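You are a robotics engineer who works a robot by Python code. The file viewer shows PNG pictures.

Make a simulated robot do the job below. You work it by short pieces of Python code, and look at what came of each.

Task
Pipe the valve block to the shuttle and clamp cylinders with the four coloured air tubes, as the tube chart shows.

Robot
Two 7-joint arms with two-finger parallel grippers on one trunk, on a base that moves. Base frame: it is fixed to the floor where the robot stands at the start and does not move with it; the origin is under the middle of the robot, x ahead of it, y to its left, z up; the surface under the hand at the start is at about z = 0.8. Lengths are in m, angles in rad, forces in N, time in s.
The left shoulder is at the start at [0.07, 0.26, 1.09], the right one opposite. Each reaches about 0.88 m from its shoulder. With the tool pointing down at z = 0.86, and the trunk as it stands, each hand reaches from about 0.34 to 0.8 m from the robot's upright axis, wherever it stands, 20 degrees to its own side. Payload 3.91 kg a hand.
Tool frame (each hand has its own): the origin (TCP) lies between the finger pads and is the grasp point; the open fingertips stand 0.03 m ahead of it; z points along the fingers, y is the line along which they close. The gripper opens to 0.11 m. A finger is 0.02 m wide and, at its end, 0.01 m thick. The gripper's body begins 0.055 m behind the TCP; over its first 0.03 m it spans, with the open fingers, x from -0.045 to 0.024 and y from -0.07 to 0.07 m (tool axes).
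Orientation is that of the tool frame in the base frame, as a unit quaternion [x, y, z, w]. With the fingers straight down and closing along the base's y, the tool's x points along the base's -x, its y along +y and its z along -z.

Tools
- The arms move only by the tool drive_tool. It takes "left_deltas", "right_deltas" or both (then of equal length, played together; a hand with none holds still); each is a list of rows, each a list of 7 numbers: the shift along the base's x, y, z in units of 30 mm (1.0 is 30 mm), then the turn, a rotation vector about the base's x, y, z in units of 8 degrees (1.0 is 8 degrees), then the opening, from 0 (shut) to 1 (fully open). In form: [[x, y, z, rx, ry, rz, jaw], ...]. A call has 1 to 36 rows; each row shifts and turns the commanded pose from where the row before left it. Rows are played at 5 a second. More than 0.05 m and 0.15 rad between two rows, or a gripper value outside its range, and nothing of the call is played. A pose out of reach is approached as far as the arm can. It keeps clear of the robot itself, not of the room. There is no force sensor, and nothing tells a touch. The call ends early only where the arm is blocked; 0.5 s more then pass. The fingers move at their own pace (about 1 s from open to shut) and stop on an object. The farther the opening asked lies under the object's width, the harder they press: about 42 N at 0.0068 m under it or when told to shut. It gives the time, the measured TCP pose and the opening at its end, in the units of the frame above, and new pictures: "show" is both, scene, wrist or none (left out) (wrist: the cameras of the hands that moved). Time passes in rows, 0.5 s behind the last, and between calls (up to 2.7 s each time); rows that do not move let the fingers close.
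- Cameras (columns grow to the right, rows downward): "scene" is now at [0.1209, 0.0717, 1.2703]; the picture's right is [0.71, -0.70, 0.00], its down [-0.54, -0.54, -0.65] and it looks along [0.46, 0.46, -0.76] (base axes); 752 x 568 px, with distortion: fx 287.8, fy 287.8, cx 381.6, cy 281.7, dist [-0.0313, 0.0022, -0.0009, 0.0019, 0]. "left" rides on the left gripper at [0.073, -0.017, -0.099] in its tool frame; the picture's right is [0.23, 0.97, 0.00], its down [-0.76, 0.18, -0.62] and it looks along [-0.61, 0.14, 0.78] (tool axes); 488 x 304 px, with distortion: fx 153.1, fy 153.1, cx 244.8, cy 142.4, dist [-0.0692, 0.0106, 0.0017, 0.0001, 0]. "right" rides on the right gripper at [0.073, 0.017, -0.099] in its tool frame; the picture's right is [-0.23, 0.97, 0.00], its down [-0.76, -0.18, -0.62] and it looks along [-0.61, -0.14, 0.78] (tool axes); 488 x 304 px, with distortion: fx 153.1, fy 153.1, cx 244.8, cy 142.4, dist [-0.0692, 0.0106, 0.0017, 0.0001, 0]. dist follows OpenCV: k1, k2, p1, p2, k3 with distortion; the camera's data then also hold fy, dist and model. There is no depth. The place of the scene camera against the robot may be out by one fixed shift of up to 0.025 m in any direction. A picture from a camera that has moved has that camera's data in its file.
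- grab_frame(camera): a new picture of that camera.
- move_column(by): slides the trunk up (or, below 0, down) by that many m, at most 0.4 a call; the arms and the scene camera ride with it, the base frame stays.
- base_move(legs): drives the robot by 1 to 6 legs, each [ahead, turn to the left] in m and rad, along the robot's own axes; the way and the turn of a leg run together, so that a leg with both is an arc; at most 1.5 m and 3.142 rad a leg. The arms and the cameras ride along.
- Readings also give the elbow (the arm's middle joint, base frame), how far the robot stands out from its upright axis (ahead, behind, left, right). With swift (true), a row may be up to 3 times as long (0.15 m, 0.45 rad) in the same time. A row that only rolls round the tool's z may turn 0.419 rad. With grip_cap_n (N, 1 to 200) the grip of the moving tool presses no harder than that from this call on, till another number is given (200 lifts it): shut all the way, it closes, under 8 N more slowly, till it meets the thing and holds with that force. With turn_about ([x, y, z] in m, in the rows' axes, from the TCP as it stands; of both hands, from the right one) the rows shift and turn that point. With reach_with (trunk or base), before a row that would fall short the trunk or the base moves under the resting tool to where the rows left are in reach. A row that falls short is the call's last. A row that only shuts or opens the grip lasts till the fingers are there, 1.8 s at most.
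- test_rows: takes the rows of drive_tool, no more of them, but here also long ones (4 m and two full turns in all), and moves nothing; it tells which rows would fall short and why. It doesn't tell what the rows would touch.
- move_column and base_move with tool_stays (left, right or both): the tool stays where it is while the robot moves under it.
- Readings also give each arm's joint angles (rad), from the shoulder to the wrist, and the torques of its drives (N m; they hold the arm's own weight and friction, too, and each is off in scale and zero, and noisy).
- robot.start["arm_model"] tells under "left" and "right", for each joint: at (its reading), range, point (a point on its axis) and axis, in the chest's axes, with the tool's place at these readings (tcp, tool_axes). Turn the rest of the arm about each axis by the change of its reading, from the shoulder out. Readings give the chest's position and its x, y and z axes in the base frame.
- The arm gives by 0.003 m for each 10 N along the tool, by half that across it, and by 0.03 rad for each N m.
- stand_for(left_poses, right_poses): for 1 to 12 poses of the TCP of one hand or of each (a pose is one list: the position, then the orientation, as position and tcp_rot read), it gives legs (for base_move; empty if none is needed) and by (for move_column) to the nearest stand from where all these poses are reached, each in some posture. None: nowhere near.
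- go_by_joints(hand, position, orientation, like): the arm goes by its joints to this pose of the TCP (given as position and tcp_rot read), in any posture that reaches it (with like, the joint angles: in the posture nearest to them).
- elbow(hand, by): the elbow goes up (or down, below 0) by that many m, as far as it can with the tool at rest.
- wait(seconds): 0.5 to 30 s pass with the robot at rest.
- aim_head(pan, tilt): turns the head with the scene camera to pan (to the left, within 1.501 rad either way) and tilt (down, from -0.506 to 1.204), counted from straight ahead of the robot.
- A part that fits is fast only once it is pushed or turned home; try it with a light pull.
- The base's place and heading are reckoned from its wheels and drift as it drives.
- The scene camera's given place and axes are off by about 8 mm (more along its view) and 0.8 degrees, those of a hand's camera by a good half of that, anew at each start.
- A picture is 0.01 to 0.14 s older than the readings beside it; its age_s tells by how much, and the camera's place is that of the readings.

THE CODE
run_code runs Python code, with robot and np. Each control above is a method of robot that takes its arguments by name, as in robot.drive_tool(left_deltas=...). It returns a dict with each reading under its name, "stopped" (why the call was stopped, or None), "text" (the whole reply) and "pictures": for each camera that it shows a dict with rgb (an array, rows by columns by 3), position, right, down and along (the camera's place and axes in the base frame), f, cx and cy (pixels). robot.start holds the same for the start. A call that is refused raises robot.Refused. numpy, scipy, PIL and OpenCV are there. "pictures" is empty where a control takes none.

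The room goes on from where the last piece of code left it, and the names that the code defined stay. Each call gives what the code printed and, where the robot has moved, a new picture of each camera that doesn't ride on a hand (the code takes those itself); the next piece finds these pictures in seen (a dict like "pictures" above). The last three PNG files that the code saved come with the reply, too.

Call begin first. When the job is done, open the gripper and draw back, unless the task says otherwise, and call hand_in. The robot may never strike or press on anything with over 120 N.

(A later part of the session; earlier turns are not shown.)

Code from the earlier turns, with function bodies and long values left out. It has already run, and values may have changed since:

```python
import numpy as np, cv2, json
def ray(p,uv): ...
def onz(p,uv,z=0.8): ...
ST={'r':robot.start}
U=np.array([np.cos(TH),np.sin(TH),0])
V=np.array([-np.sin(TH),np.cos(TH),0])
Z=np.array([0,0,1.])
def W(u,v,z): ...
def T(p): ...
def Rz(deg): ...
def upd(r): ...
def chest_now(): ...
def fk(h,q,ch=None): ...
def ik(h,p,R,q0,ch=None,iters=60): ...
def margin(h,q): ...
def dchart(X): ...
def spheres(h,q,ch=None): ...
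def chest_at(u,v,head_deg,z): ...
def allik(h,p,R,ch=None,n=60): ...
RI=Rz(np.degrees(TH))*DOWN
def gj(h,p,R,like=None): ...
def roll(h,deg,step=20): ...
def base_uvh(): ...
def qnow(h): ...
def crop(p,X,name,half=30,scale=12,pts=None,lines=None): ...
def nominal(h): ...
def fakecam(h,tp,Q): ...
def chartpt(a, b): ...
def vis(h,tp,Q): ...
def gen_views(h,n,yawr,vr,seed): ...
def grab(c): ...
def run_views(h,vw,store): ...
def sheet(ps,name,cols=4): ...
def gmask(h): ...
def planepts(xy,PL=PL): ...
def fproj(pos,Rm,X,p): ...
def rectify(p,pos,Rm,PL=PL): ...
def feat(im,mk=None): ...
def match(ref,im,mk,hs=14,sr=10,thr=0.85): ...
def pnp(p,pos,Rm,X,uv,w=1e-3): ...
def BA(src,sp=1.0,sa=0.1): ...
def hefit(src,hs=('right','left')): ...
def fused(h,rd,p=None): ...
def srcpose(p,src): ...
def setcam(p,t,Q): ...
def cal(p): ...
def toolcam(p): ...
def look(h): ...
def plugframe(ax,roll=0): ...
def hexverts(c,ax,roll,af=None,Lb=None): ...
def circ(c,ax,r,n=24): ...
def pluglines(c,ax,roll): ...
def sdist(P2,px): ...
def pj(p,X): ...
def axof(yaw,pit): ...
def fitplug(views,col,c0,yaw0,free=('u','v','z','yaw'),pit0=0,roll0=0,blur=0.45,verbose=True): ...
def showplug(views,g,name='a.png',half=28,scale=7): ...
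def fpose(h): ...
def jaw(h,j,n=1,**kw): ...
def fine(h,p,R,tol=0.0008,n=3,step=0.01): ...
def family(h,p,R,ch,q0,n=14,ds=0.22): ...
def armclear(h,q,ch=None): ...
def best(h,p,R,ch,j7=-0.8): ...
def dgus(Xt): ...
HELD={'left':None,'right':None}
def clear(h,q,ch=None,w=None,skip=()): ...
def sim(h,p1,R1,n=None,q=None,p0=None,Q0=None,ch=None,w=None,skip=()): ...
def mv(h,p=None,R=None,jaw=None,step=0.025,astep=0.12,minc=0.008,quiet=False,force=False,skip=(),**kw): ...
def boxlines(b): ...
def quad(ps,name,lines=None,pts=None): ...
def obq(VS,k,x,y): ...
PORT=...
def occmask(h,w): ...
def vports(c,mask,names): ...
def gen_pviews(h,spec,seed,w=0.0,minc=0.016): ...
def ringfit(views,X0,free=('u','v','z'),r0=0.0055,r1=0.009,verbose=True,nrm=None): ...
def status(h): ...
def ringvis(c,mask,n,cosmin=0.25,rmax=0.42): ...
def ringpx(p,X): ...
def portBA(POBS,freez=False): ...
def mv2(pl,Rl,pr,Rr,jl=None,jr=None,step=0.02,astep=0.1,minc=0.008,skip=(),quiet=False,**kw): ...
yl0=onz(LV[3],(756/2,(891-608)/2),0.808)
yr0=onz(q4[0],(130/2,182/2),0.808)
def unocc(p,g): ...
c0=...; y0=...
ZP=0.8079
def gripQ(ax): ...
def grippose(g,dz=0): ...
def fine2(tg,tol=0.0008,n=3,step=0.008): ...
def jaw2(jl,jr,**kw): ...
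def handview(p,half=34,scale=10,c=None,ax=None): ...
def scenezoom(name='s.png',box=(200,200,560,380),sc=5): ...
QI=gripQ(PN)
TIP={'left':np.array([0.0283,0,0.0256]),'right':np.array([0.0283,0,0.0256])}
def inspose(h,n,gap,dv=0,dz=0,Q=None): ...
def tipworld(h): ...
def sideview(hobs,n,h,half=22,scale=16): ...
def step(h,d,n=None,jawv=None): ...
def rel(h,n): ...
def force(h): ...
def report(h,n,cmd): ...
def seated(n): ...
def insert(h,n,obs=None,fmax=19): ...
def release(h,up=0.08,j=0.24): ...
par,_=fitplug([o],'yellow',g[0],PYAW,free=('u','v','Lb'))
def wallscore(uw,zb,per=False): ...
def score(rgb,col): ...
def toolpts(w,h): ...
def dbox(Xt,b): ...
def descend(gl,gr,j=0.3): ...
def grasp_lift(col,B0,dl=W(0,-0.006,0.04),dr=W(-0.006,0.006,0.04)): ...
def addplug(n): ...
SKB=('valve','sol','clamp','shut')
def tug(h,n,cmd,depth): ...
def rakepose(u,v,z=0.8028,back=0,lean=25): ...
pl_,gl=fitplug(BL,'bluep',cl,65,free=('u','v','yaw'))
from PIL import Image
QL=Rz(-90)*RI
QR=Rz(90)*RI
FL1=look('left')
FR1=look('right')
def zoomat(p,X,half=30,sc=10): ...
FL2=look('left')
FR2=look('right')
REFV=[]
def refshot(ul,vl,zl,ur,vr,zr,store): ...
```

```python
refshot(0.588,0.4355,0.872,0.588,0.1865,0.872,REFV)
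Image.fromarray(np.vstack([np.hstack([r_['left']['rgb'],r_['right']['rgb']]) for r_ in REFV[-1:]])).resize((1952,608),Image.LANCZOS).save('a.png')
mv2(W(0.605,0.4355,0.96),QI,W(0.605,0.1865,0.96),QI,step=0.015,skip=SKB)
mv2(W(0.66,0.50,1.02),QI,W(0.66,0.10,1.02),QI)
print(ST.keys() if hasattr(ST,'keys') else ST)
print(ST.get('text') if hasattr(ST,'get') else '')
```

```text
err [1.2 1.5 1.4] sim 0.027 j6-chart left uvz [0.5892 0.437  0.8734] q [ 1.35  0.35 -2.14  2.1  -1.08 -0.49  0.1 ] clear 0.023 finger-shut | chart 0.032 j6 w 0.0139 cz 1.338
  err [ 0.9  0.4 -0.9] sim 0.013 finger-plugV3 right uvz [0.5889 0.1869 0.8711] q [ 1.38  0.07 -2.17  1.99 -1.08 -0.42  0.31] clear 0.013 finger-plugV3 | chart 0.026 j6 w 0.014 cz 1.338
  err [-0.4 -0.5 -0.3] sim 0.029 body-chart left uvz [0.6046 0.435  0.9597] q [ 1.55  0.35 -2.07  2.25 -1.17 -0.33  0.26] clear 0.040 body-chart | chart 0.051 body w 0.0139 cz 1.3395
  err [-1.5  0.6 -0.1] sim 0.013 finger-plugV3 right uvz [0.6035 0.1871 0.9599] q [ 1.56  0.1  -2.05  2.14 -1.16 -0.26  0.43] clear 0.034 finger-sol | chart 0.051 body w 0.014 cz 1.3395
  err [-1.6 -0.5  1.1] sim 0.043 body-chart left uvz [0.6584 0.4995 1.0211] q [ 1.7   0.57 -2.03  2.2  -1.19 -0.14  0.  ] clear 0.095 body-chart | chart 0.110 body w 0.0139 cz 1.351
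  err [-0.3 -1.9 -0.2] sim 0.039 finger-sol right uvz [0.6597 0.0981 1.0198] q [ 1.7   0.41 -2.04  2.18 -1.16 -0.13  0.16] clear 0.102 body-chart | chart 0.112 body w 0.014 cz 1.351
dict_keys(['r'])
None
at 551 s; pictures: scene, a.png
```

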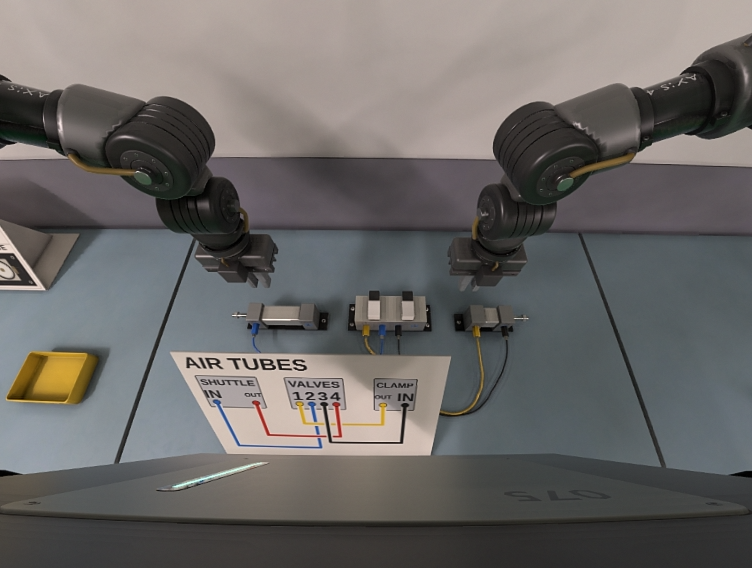

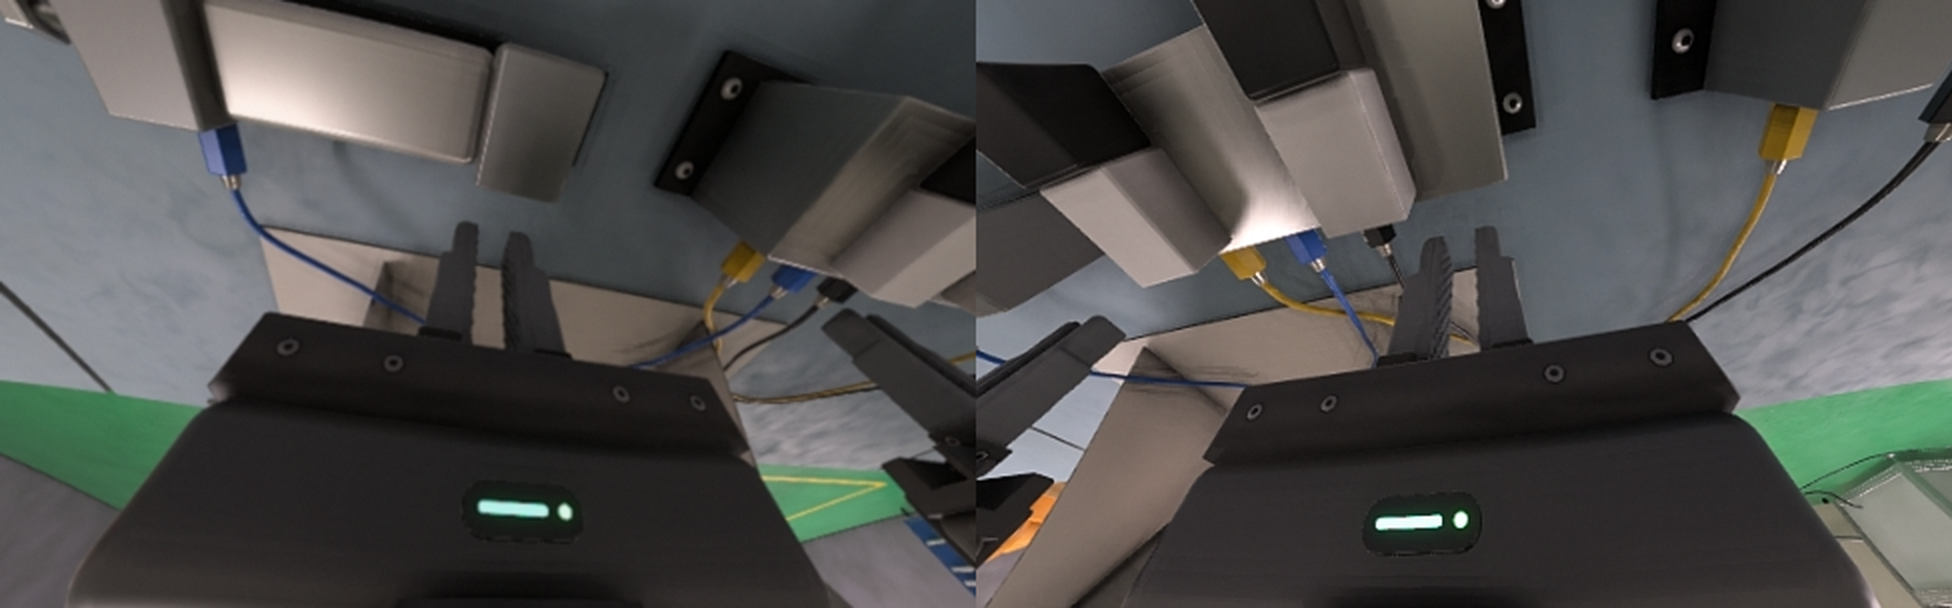

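```python
mv2(W(0.70,0.58,1.10),QL,W(0.70,0.08,1.10),QR)
mv2(W(0.70,0.60,1.19),QL,W(0.70,0.08,1.19),QR)
print(ST['r']['text'])
print(base_uvh())
```

```text
err [ 1.3 -0.2 -0.3] sim 0.097 body-chart left uvz [0.7013 0.5798 1.0997] q [ 1.92  0.78 -2.02  2.1  -1.28  0.12  1.27] clear 0.158 body-chart | chart 0.147 body w 0.0139 cz 1.3445
  err [ 0.7  2.3 -0.7] sim 0.107 body-chart right uvz [0.7007 0.0823 1.0993] q [ 1.9   0.48 -1.98  2.14 -1.2   0.11  1.63] clear 0.160 body-chart | chart 0.158 body w 0.014 cz 1.3445
  err [ 0.4  0.1 -1.2] sim 0.166 body-chart left uvz [0.7004 0.6001 1.1888] q [ 2.22  0.8  -2.09  2.1  -1.32  0.36  1.2 ] clear 0.178 body-wall | chart 0.215 body w 0.0139 cz 1.3371
  err [-0.7 -1.4  0.6] sim 0.167 body-chart right uvz [0.6993 0.0786 1.1906] q [ 2.14  0.5  -1.94  2.15 -1.23  0.37  1.63] clear 0.180 body-wall | chart 0.225 body w 0.014 cz 1.3371
time: 556.4
left_position: [0.541, 0.747, 1.1888]
left_tcp_rot: [0.621, 0.784, -0.002, 0.0]
left_width: 0.0139
left_joint angles: [2.217, 0.803, -2.093, 2.098, -1.321, 0.361, 1.204]
left_joint torques: [15.05, -6.19, 9.1, -4.05, -0.09, -0.02, 0.01]
left_elbow: [0.3502, 0.8908, 1.4945]
right_position: [0.6616, 0.2397, 1.1906]
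right_tcp_rot: [0.786, -0.618, 0.0, -0.003]
right_width: 0.014
right_joint angles: [2.14, 0.503, -1.939, 2.149, -1.23, 0.367, 1.628]
right_joint torques: [18.33, -2.91, 5.98, -2.85, -0.08, 0.18, 0.14]
right_elbow: [0.6457, 0.0037, 1.5119]
left joints allow a turn about the tool's z of: [4.189, -1.745]
right joints allow a turn about the tool's z of: [1.396, -4.538]
trunk travel left (down, up): [-0.846, 0.094]
robot x, y, heading: [0.1817, 0.3169, 0.253]
stands out: [0.509, 0.284, 0.592, 0.49]
chest position: [0.1841, 0.3169, 1.3371]
chest axes: [[0.9684, 0.2494, -0.0003], [-0.2494, 0.9684, -0.0001], [0.0002, 0.0002, 1.0]]
head pan, tilt: [0.0, 1.1]
(np.float64(0.25065845034219425), np.float64(0.2657270051614057), np.float64(0.01738055098076552))
at 556 s; pictures: scene
```

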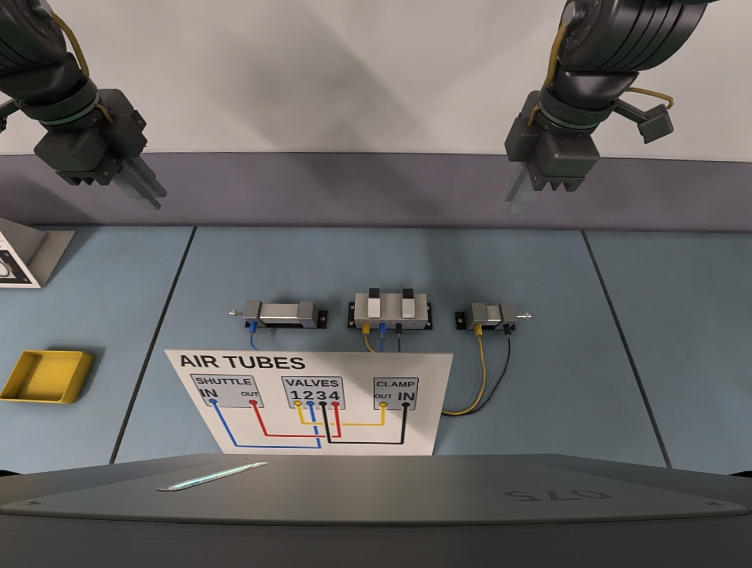

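```python
SREF_HI=grab('scene'); BREF=base_uvh()
r=robot.base_move(legs=[[-0.34,0]]); upd(r)
print(r['stopped'],base_uvh()); status('left'); status('right')
pl=look('left'); pr=look('right')
Image.fromarray(np.vstack([np.array(Image.fromarray(p_['rgb']).resize((976,608),Image.LANCZOS)) for p_ in (pl,pr)])).save('a.png')
```

```text
None (np.float64(-0.09510698460206694), np.float64(0.2648192619125395), np.float64(0.006380550980765509))
left uvz [0.3566 0.5921 1.1913] q [ 2.22  0.8  -2.09  2.1  -1.32  0.36  1.2 ] clear 0.166 finger-chart | chart 0.197 body w 0.0139 cz 1.3362
right uvz [0.3499 0.0718 1.1919] q [ 2.14  0.5  -1.94  2.14 -1.23  0.37  1.64] clear 0.186 finger-chart | chart 0.214 body w 0.014 cz 1.3362
at 559 s; pictures: scene, a.png
```

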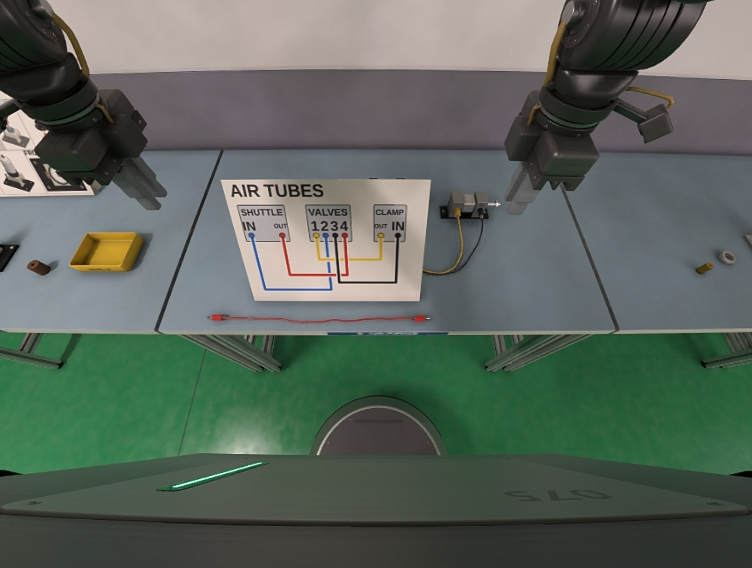

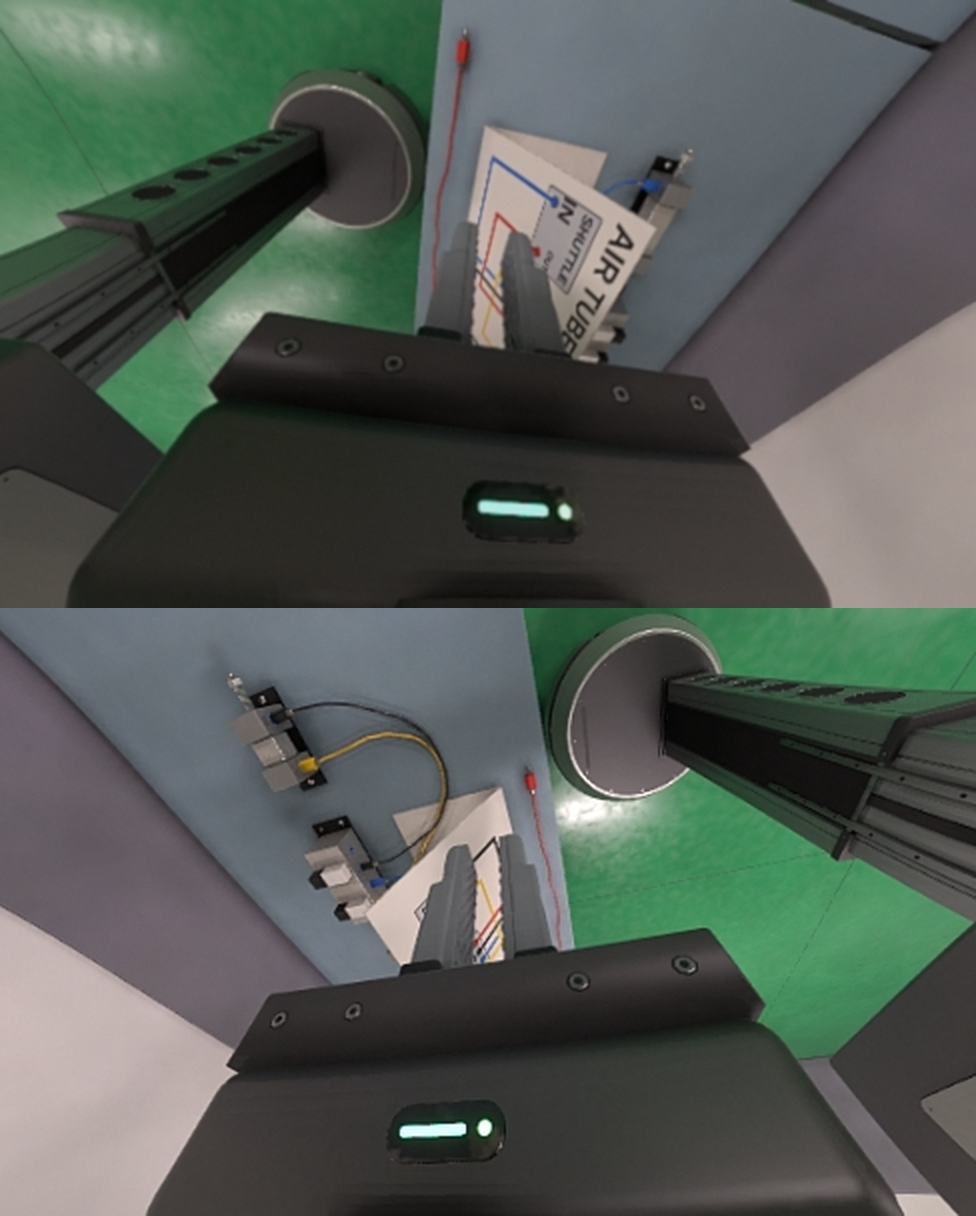

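```python
mv2(W(0.31,0.65,1.10),QL,W(0.305,0.16,1.10),QR,0.3,0.3)
mv2(W(0.31,0.66,0.93),QL,W(0.305,0.165,0.93),QR,0.3,0.3)
RLv=[look('left')]; RRv=[look('right')]
def redblob(p,near):
    im=p['rgb'].astype(int); m=((im[...,0]>im[...,1]+45)&(im[...,0]>im[...,2]+45)&(im[...,1]<90)).astype(np.uint8)
    m=cv2.morphologyEx(m,cv2.MORPH_OPEN,np.ones((5,5),np.uint8))
    n,lab,st,cen=cv2.connectedComponentsWithStats(m)
    out=[(np.linalg.norm(T(onz(p,cen[i],ZP))[:2]-near),T(onz(p,cen[i],ZP)),cen[i],st[i,4]) for i in range(1,n)]
    out.sort(key=lambda a:a[0]); return out[:2]
print(redblob(RLv[0],np.array([0.31,0.67]))); print(redblob(RRv[0],np.array([0.307,0.16])))
Image.fromarray(np.vstack([np.array(Image.fromarray(p_['rgb']).resize((976,608),Image.LANCZOS)) for p_ in (RLv[0],RRv[0])])).save('a.png')
print(yl0,yr0,c0,y0); print(gl); print(par)
```

```text
err [ 1.7  0.  -2.8] sim 0.156 finger-chart left uvz [0.3117 0.65   1.0972] q [ 2.11  1.   -2.24  2.22 -1.24  0.1   1.13] clear 0.157 finger-chart | chart 0.160 body w 0.0329 cz 1.3383
  err [ 3.3  0.8 -1.1] sim 0.155 finger-chart right uvz [0.3083 0.1608 1.0989] q [ 1.92  0.23 -1.93  2.2  -1.15  0.12  1.93] clear 0.152 finger-chart | chart 0.155 body w 0.0332 cz 1.3383
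  err [-0.8  0.3 -0.2] sim 0.085 body-chart left uvz [0.3092 0.6603 0.9298] q [ 1.56  0.99 -2.16  1.98 -1.01 -0.24  0.92] clear 0.084 body-chart | chart 0.087 body w 0.0329 cz 1.3431
  err [-1.1 -1.  -0.4] sim 0.069 finger-chart right uvz [0.3039 0.164  0.9296] q [ 1.54  0.17 -2.13  1.97 -1.06 -0.24  1.76] clear 0.071 finger-chart | chart 0.071 body w 0.0332 cz 1.3431
[(np.float64(0.009304597773369288), array([0.3036, 0.6633, 0.8079]), array([240.6036,  86.8166]), np.int32(169))]
[(np.float64(0.004282750236846203), array([0.3071, 0.1643, 0.8079]), array([241.5833,  92.1012]), np.int32(168))]
[0.6102 0.7764 0.808 ] [0.7226 0.2891 0.808 ] [0.2612 0.2278 0.8087] -90
(array([0.6786, 0.7163, 0.8079]), array([0.0302, 0.9995, 0.    ]), np.float64(0.0), 0.0133, 0.0225)
{'u': np.float64(615.7840480330763), 'v': np.float64(41.33165939788705), 'z': np.float64(842.6822029592084), 'yaw': np.float64(0.4079459501331461), 'pit': 0, 'roll': 0, 'af': 13.299999999999999, 'Lb': np.float64(23.35400347219106)}
at 563 s; pictures: scene, a.png
```

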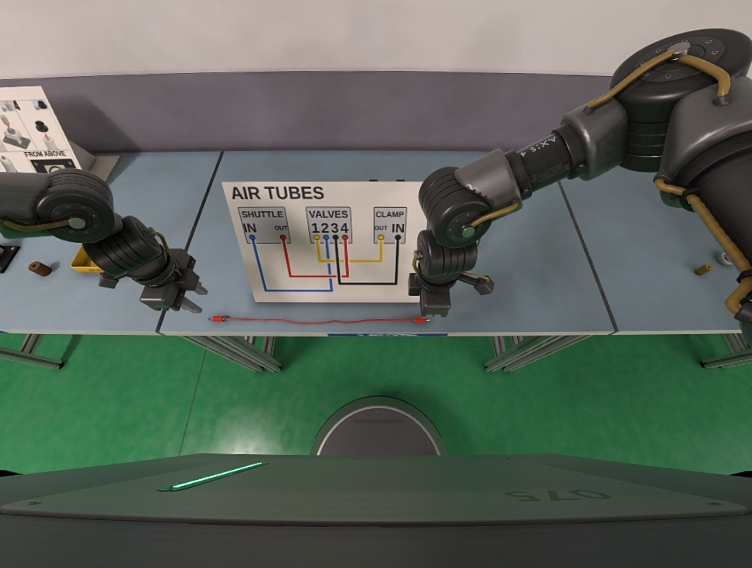

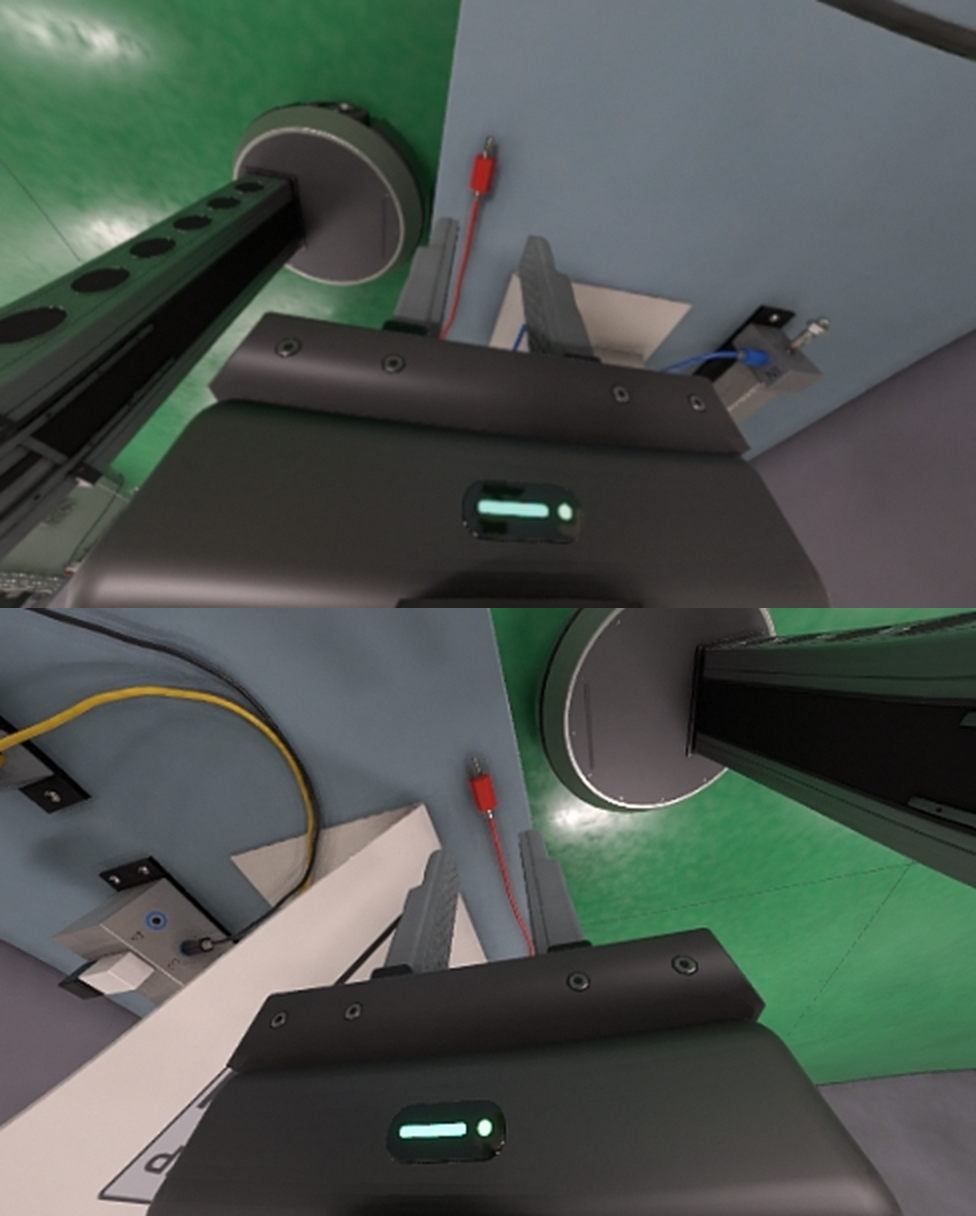

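```python
mv2(W(0.304,0.660,0.88),QL,W(0.307,0.167,0.88),QR,0.3,0.3)
RLv.append(look('left')); RRv.append(look('right'))
parl,gl=fitplug(RLv,'red',np.array([0.3036,0.6633,ZP]),90,free=('u','v','yaw'))
parr,gr=fitplug(RRv,'red',np.array([0.3071,0.1643,ZP]),-90,free=('u','v','yaw'))
print(gl,gr)
showplug(RLv,gl,'a.png'); showplug(RRv,gr,'b.png')
```

```text
err [-0.2  0.3  1.8] sim 0.049 finger-table left uvz [0.3038 0.6603 0.8818] q [ 1.43  0.96 -2.16  1.89 -0.91 -0.29  0.85] clear 0.051 finger-table | chart 0.071 body w 0.0329 cz 1.343
  err [-0.6  0.9  0.4] sim 0.042 finger-chart right uvz [0.3064 0.1679 0.8804] q [ 1.43  0.15 -2.16  1.85 -1.   -0.3   1.66] clear 0.043 finger-chart | chart 0.044 body w 0.0332 cz 1.343
{'u': 427.2, 'v': 567.8, 'z': 807.9, 'yaw': -31.9, 'pit': 0.0, 'roll': 0.0, 'af': 13.3, 'Lb': 22.5} rms 0.96
{'u': 334.6, 'v': 101.6, 'z': 807.9, 'yaw': -106.1, 'pit': 0.0, 'roll': 0.0, 'af': 13.3, 'Lb': 22.5} rms 0.88
(array([0.2828, 0.6518, 0.8079]), array([ 0.9489, -0.3156,  0.    ]), np.float64(0.0), 0.0133, 0.0225) (array([0.3016, 0.1769, 0.8079]), array([-0.0446, -0.999 ,  0.    ]), np.float64(0.0), 0.0133, 0.0225)
at 564 s; pictures: scene, a.png, b.png
```

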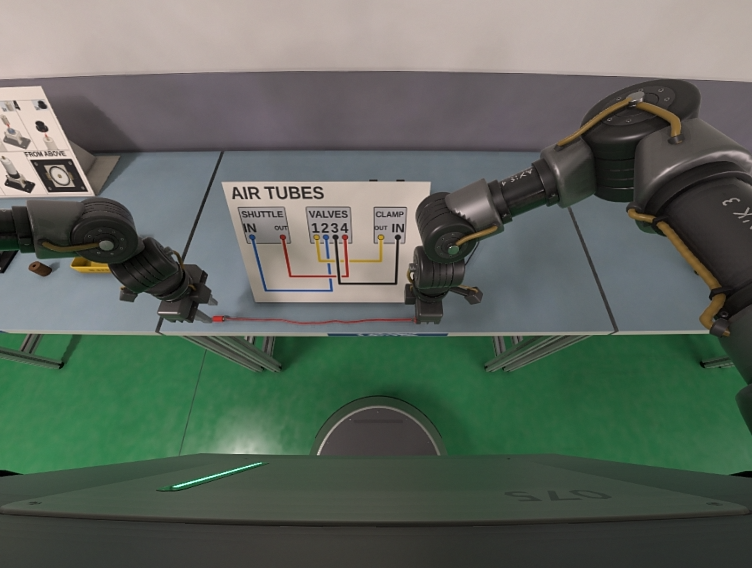

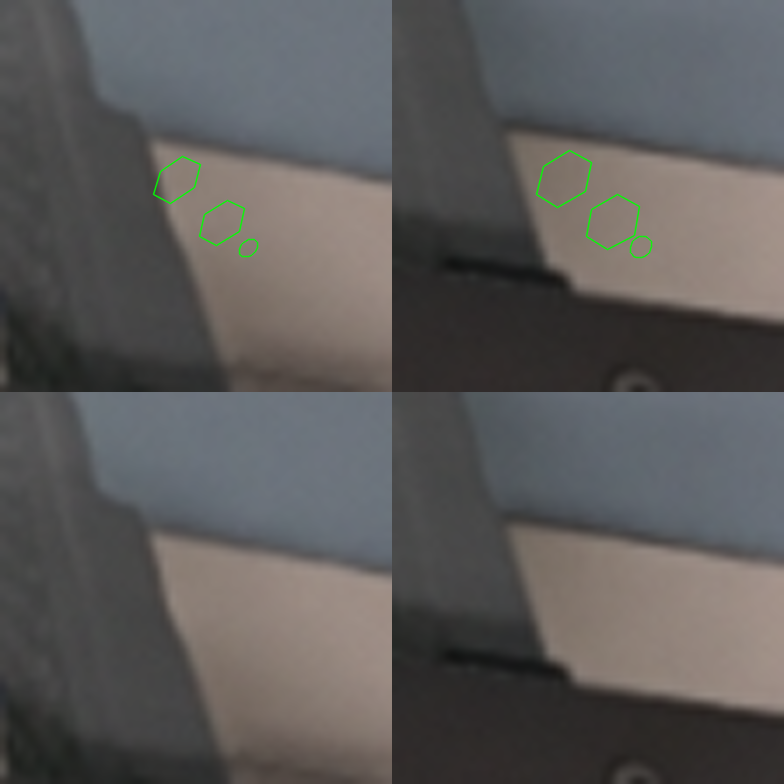

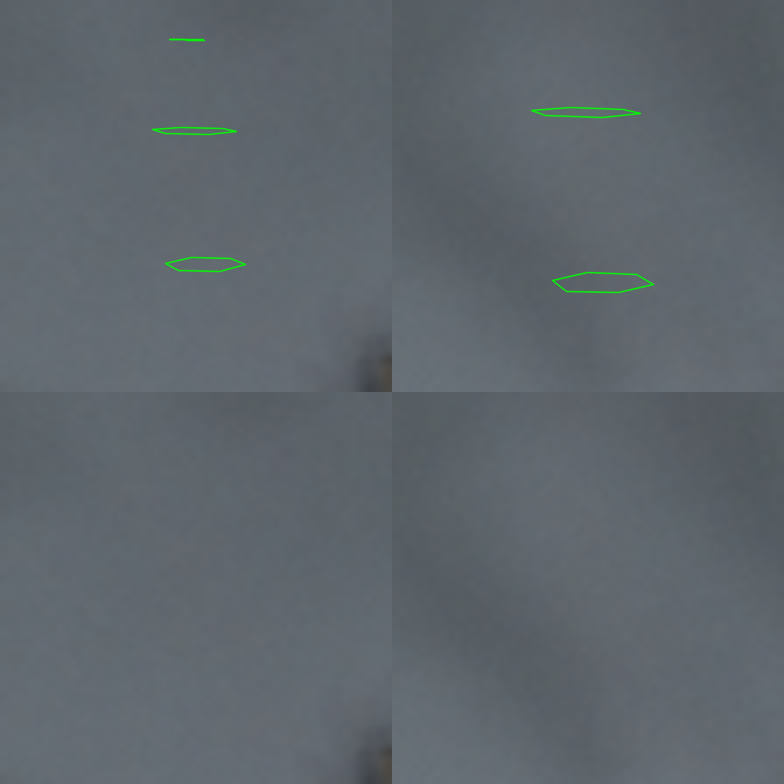

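```python
parl,gl=fitplug(RLv,'red',W(0.3036,0.6633,ZP),90,free=('u','v','yaw'))
parr,gr=fitplug(RRv,'red',W(0.3071,0.1643,ZP),-90,free=('u','v','yaw'))
print(gl,gr)
showplug(RLv,gl,'a.png'); showplug(RRv,gr,'b.png')
for g_ in (gl,gr):
    p_,Q_=grippose(g_); print(T(p_), Q_.as_matrix()[:,0] if hasattr(Q_,'as_matrix') else Q_)
```

```text
{'u': 304.1, 'v': 663.4, 'z': 807.9, 'yaw': 90.6, 'pit': 0.0, 'roll': 0.0, 'af': 13.3, 'Lb': 22.5} rms 0.25
{'u': 306.7, 'v': 164.3, 'z': 807.9, 'yaw': -89.9, 'pit': 0.0, 'roll': 0.0, 'af': 13.3, 'Lb': 22.5} rms 0.26
(array([0.1409, 0.7161, 0.8079]), array([-0.2441,  0.9697,  0.    ]), np.float64(0.0), 0.0133, 0.0225) (array([0.2599, 0.2314, 0.8079]), array([ 0.235, -0.972,  0.   ]), np.float64(0.0), 0.0133, 0.0225)
[0.3042 0.6604 0.8334] [-0.2441  0.9697  0.    ]
[0.3067 0.1673 0.8334] [ 0.235 -0.972  0.   ]
at 564 s; pictures: a.png, b.png
```

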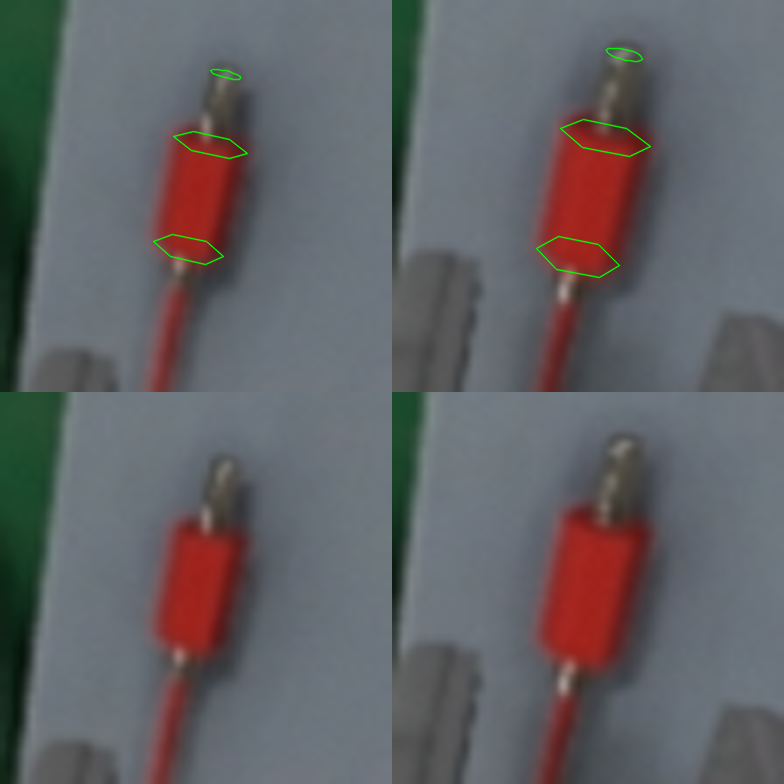

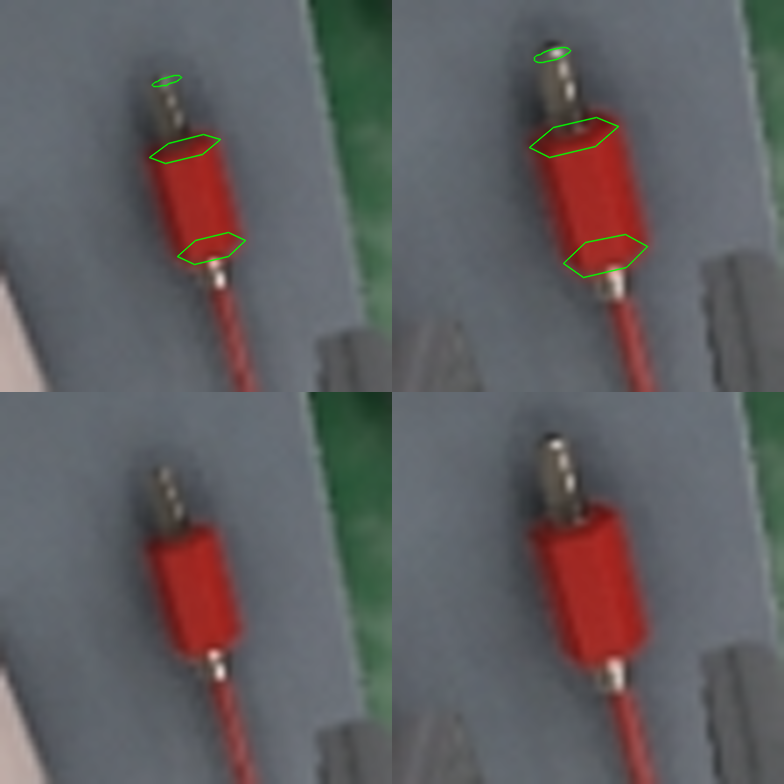

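```python
B0=descend(gl,gr)
status('left'); status('right')
```

```text
err [ 1.6 -0.  -0.1] sim 0.032 finger-table left uvz [0.3058 0.6604 0.8633] q [ 1.38  0.94 -2.16  1.84 -0.87 -0.29  0.83] clear 0.033 finger-table | chart 0.064 body w 0.0329 cz 1.3431
  err [ 0.4 -1.8  1.2] sim 0.032 finger-table right uvz [0.3071 0.1655 0.8646] q [ 1.4   0.15 -2.17  1.8  -0.99 -0.31  1.62] clear 0.034 finger-chart | chart 0.035 body w 0.0332 cz 1.3431
left (True, (np.float64(0.046074928821416054), 'body-chart'), np.float64(0.39869048021955855))
right (True, (np.float64(0.020920976762307916), 'finger-chart'), np.float64(0.3667788669544687))
  fine left [0.3036 0.66   0.8448] err [-0.6 -0.4 -0.6] [-0.04 -0.    0.03]
  fine right [0.3061 0.1673 0.8445] err [-0.6  0.  -0.9] [ 0.16 -0.11 -0.35]
  fine left [0.305  0.6609 0.8336] err [0.8 0.5 0.2] [0.48 0.13 0.05]
  fine right [0.3058 0.1679 0.8336] err [-0.9  0.6  0.2] [-0.39  0.32  0.1 ]
left fused z 0.8333
right fused z 0.833
left uvz [0.3056 0.6603 0.8335] q [ 1.31  0.91 -2.16  1.77 -0.82 -0.3   0.8 ] clear 0.003 finger-table | chart 0.054 body w 0.0329 cz 1.3428
right uvz [0.3066 0.1677 0.8337] q [ 1.33  0.13 -2.19  1.71 -0.96 -0.32  1.56] clear 0.002 finger-table | chart 0.021 body w 0.0332 cz 1.3428
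at 569 s; pictures: scene
```

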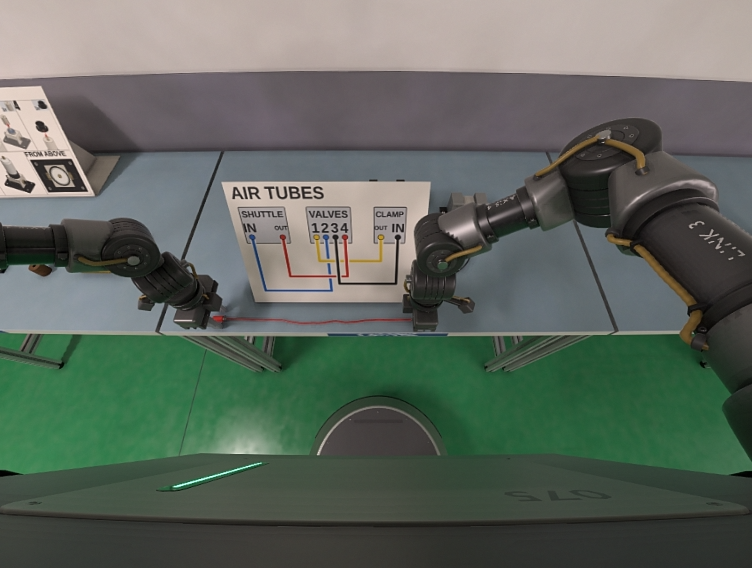

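```python
print(type(B0), len(B0), B0.keys() if hasattr(B0,'keys') else '')
a=look('left'); b=look('right')
Image.fromarray(np.hstack([zoomat(a,gl[0],34,8),zoomat(b,gr[0],34,8)])).save('a.png')
```

```text
<class 'dict'> 2 dict_keys(['left', 'right'])
at 569 s; pictures: a.png
```

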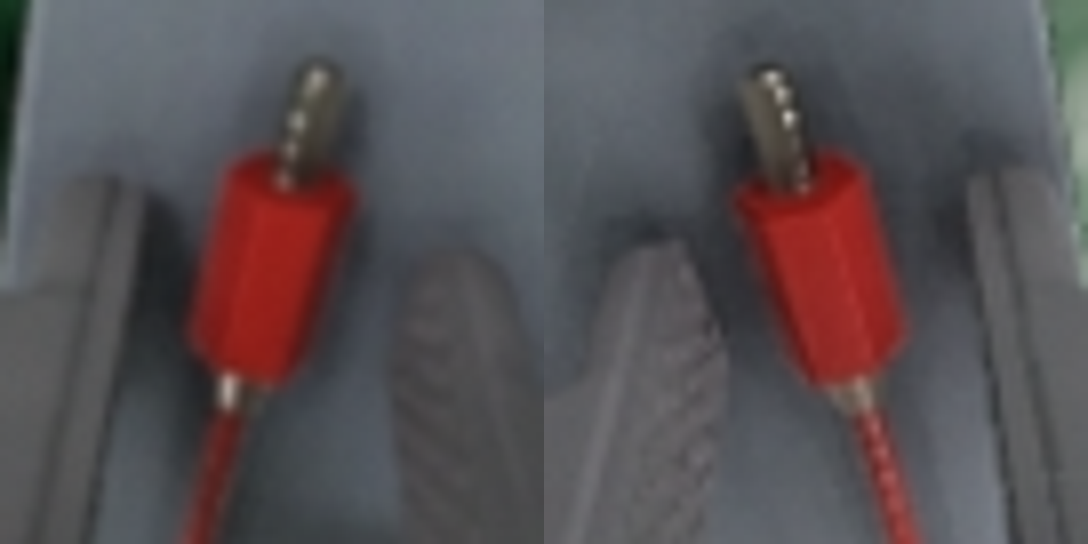

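```python
B2=grasp_lift('red',B0,-0.006*V+0.04*Z,0.006*V-0.003*U+0.04*Z)
print(TIP,HELD)
Image.fromarray(np.hstack([np.asarray(handview(look(h))).astype(np.uint8) for h in ('left','right')])).save('hv.png')
```

```text
widths 0.0144 0.0145
left [0.0283 0.     0.0254]
right [0.0283 0.     0.0251]
  err [-0.2  0.6 -0. ] sim 0.049 body-chart left uvz [0.3056 0.6549 0.8734] q [ 1.39  0.94 -2.13  1.88 -0.92 -0.3   0.87] clear 0.040 plug-table | chart 0.064 body w 0.0144 cz 1.3428
  err [-0.3 -0.4  1.1] sim 0.035 finger-chart right uvz [0.3035 0.1733 0.8747] q [ 1.4   0.13 -2.14  1.82 -1.04 -0.3   1.66] clear 0.041 plug-table | chart 0.044 body w 0.0145 cz 1.3428
{'left': array([0.0283, 0.    , 0.0254]), 'right': array([0.0283, 0.    , 0.0251])} {'left': 'red', 'right': 'red'}
at 572 s; pictures: scene, p1.png, hv.png
```

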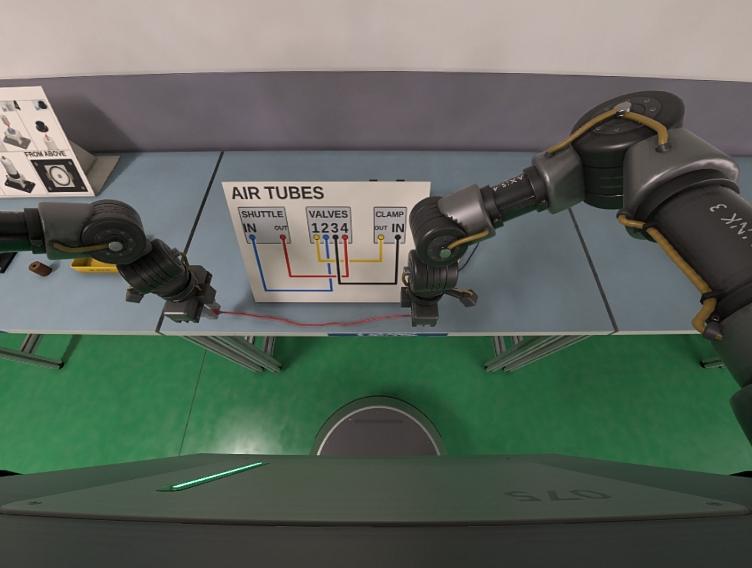

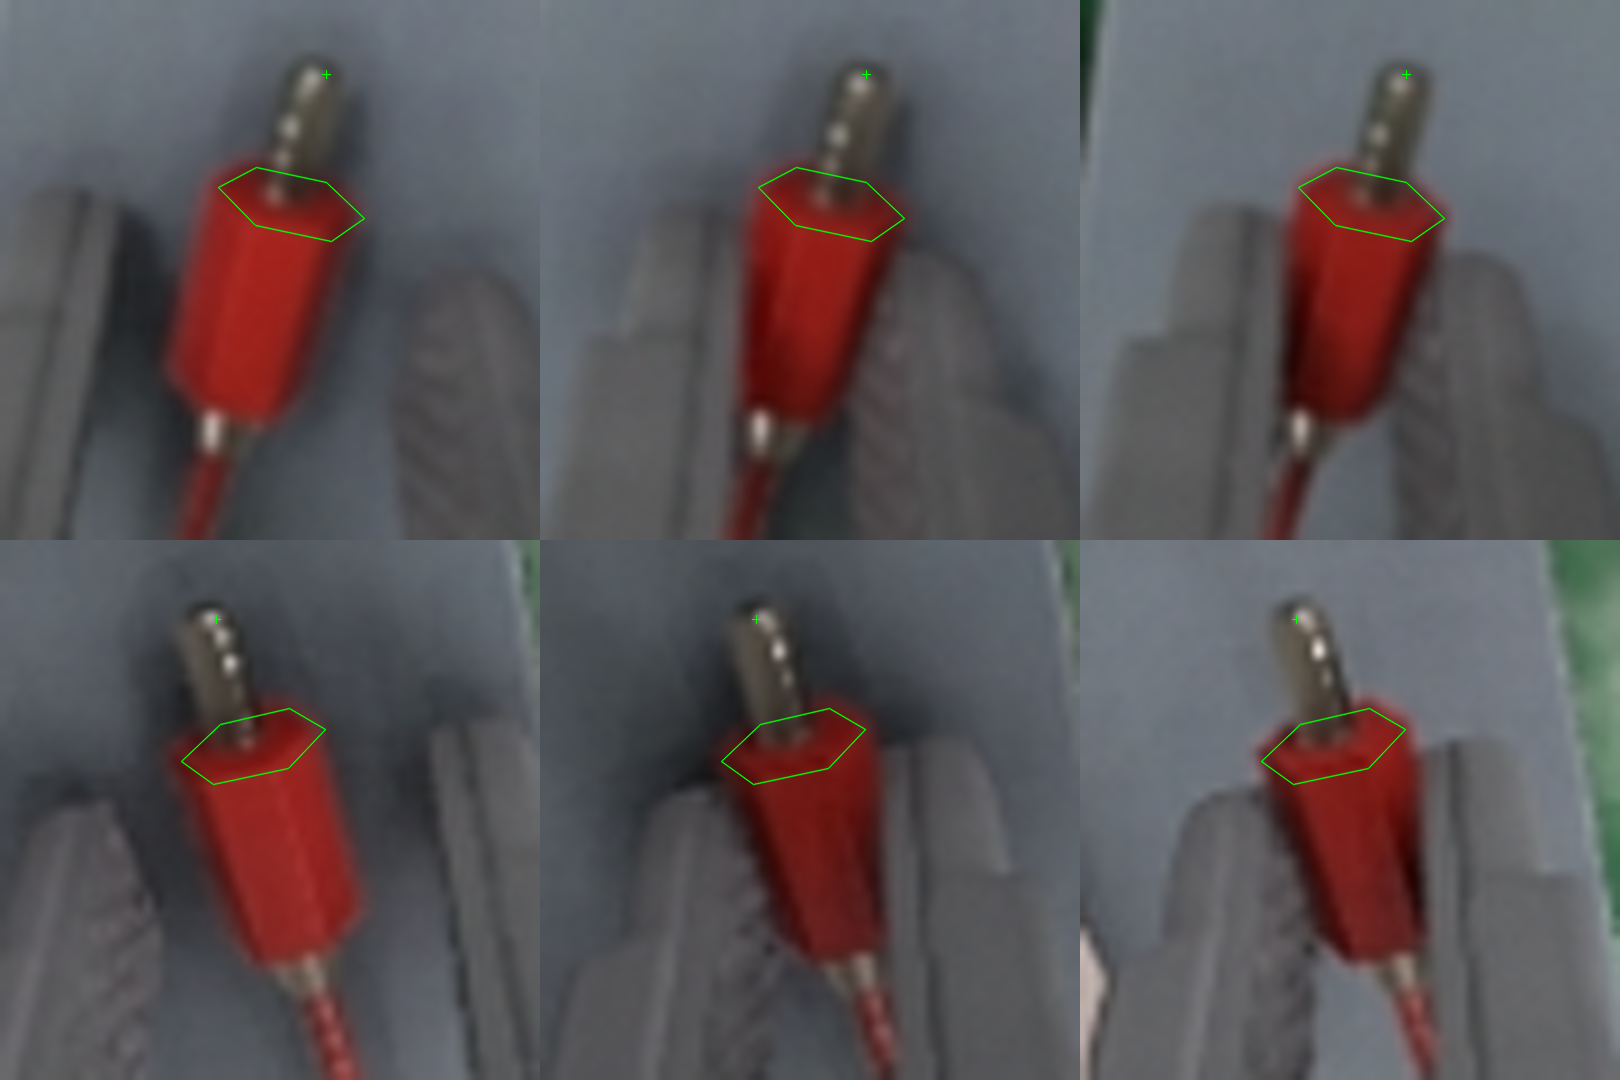

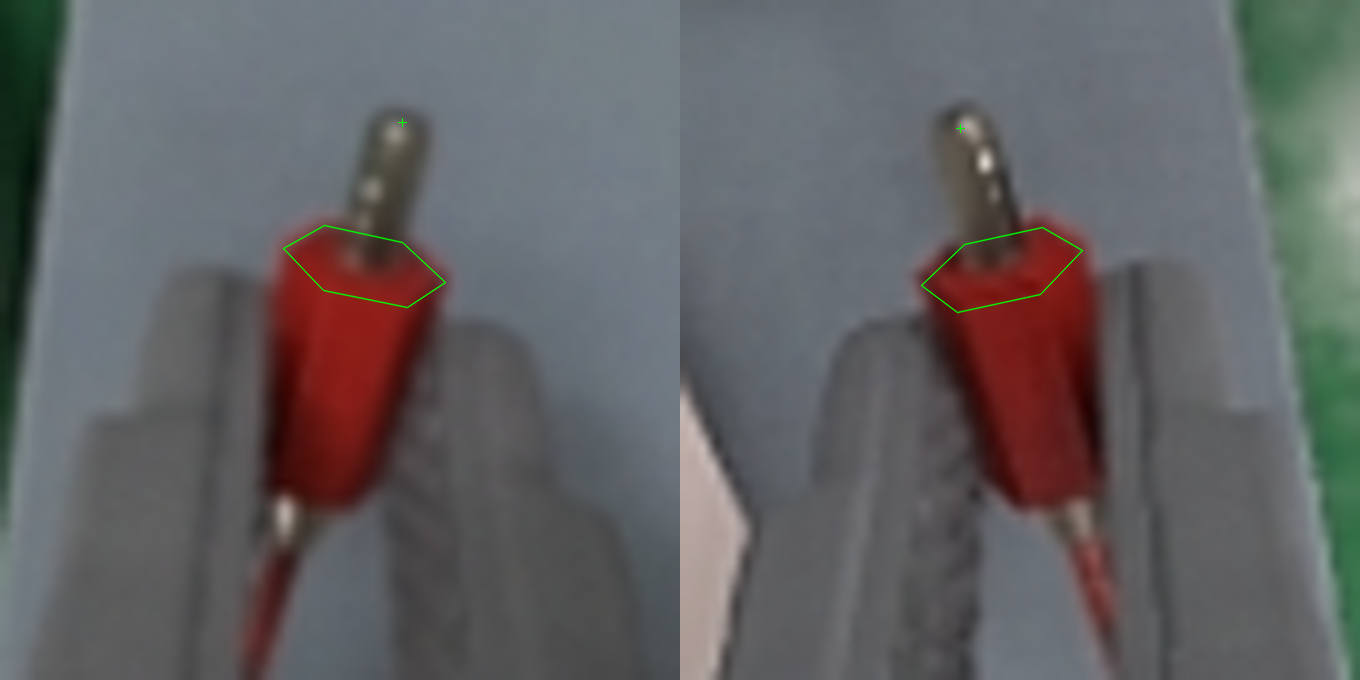

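```python
mv2(W(0.305,0.645,1.0),QL,W(0.303,0.168,1.0),QR,step=0.02)
mv2(W(0.34,0.62,1.22),QL,W(0.34,0.145,1.22),QR,step=0.025)
r=robot.wait(seconds=1.0); upd(r)
pl=look('left'); pr=look('right')
Image.fromarray(np.vstack([np.array(Image.fromarray(p_['rgb']).resize((976,608),Image.LANCZOS)) for p_ in (pl,pr)])).save('a.png')
print(base_uvh(),BREF)
```

```text
err [-0.7 -1.7  0.4] sim 0.052 plug-table left uvz [0.3043 0.6433 1.0004] q [ 1.64  1.02 -2.04  2.13 -1.2  -0.18  1.05] clear 0.121 body-chart | chart 0.116 body w 0.0144 cz 1.3522
  err [ 1.   0.4 -1.1] sim 0.053 plug-table right uvz [0.304  0.1684 0.9989] q [ 1.62  0.19 -2.01  2.08 -1.16 -0.15  1.84] clear 0.113 finger-chart | chart 0.105 body w 0.0145 cz 1.3522
  err [-1.5  1.   0.9] sim 0.126 body-chart left uvz [0.3385 0.621  1.2209] q [ 2.36  0.86 -2.19  2.13 -1.33  0.43  1.16] clear 0.199 finger-chart | chart 0.234 body w 0.0144 cz 1.3439
  err [-1.7  1.3 -0.6] sim 0.118 finger-chart right uvz [0.3383 0.1463 1.2194] q [ 2.15  0.32 -1.83  2.11 -1.23  0.43  1.8 ] clear 0.198 finger-chart | chart 0.233 body w 0.0145 cz 1.3439
(np.float64(-0.09500974761002719), np.float64(0.26479591737615393), np.float64(0.006380550980765509)) (np.float64(0.25065845034219425), np.float64(0.2657270051614057), np.float64(0.01738055098076552))
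at 578 s; pictures: scene, a.png
```

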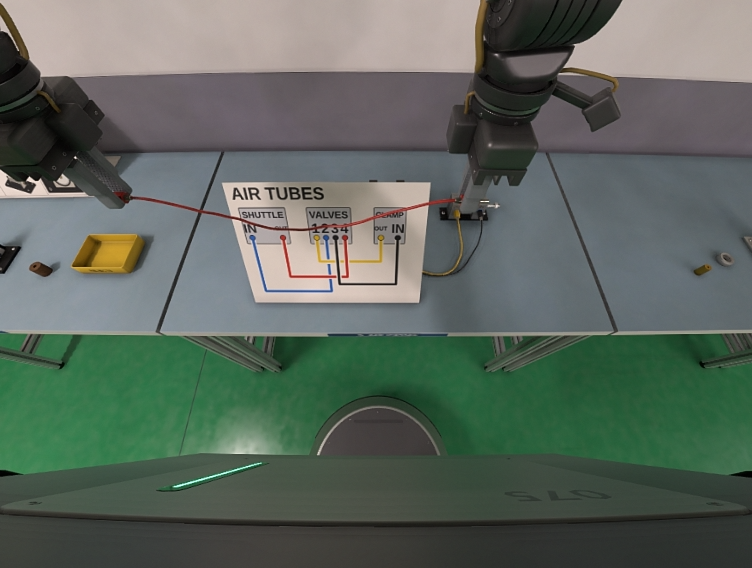

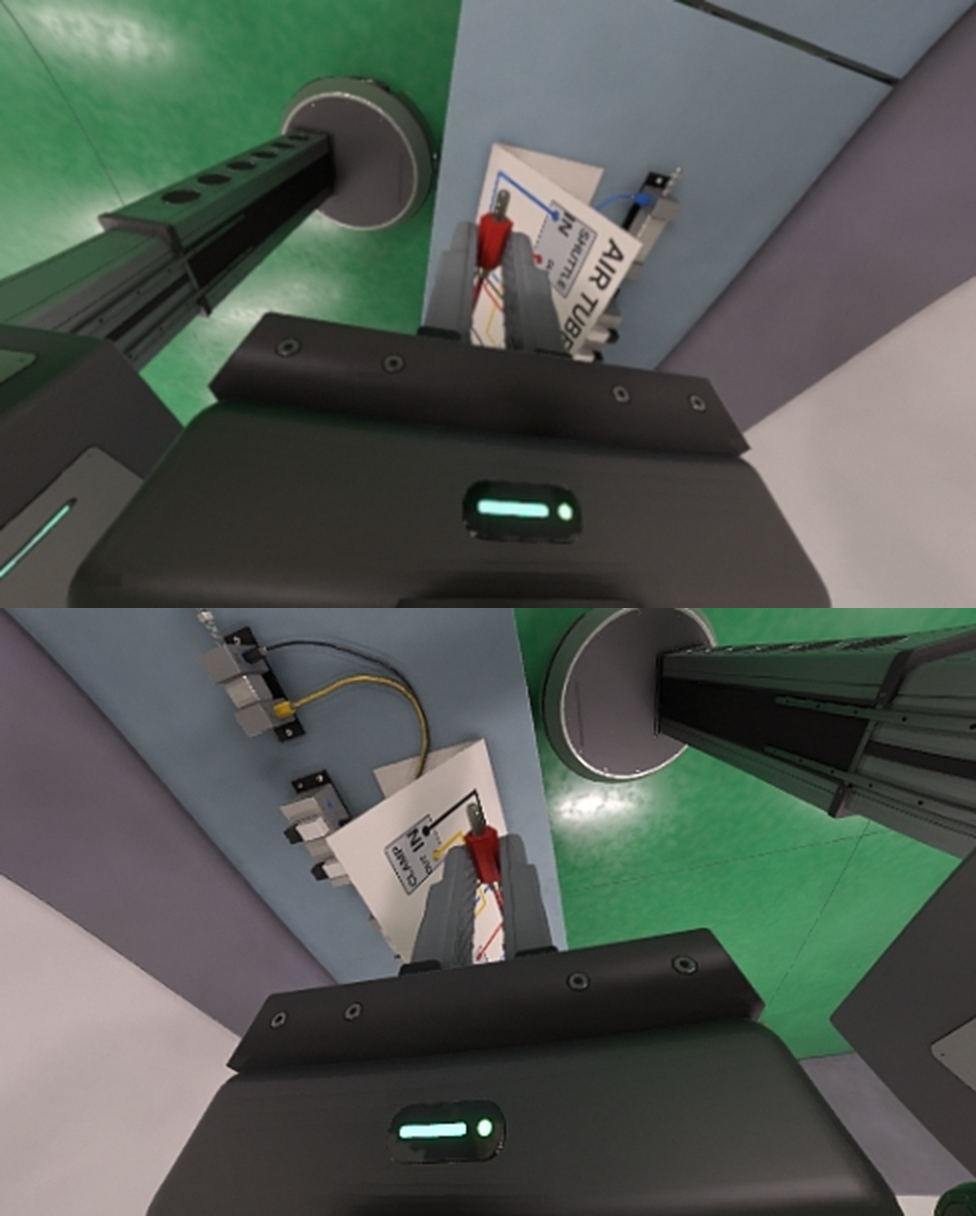

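```python
s=grab('scene')
d=ray(s,np.array([305,229.])); d=np.array(d).reshape(-1)[-3:]
o_=np.array(s['position']); t_=(0.339-T(o_)[0])/(d@U); print(T(o_+t_*d))
for uv_ in ([128,197],[455,200]):
    d=np.array(ray(s,np.array(uv_,float))).reshape(-1)[-3:]; t_=(0.339-T(o_)[0])/(d@U); print(T(o_+t_*d))
```

```text
[0.339  0.3962 1.108 ]
[0.339  0.6482 1.1861]
[0.339  0.1569 1.1799]
at 578 s; pictures: none, as the robot has not moved
```

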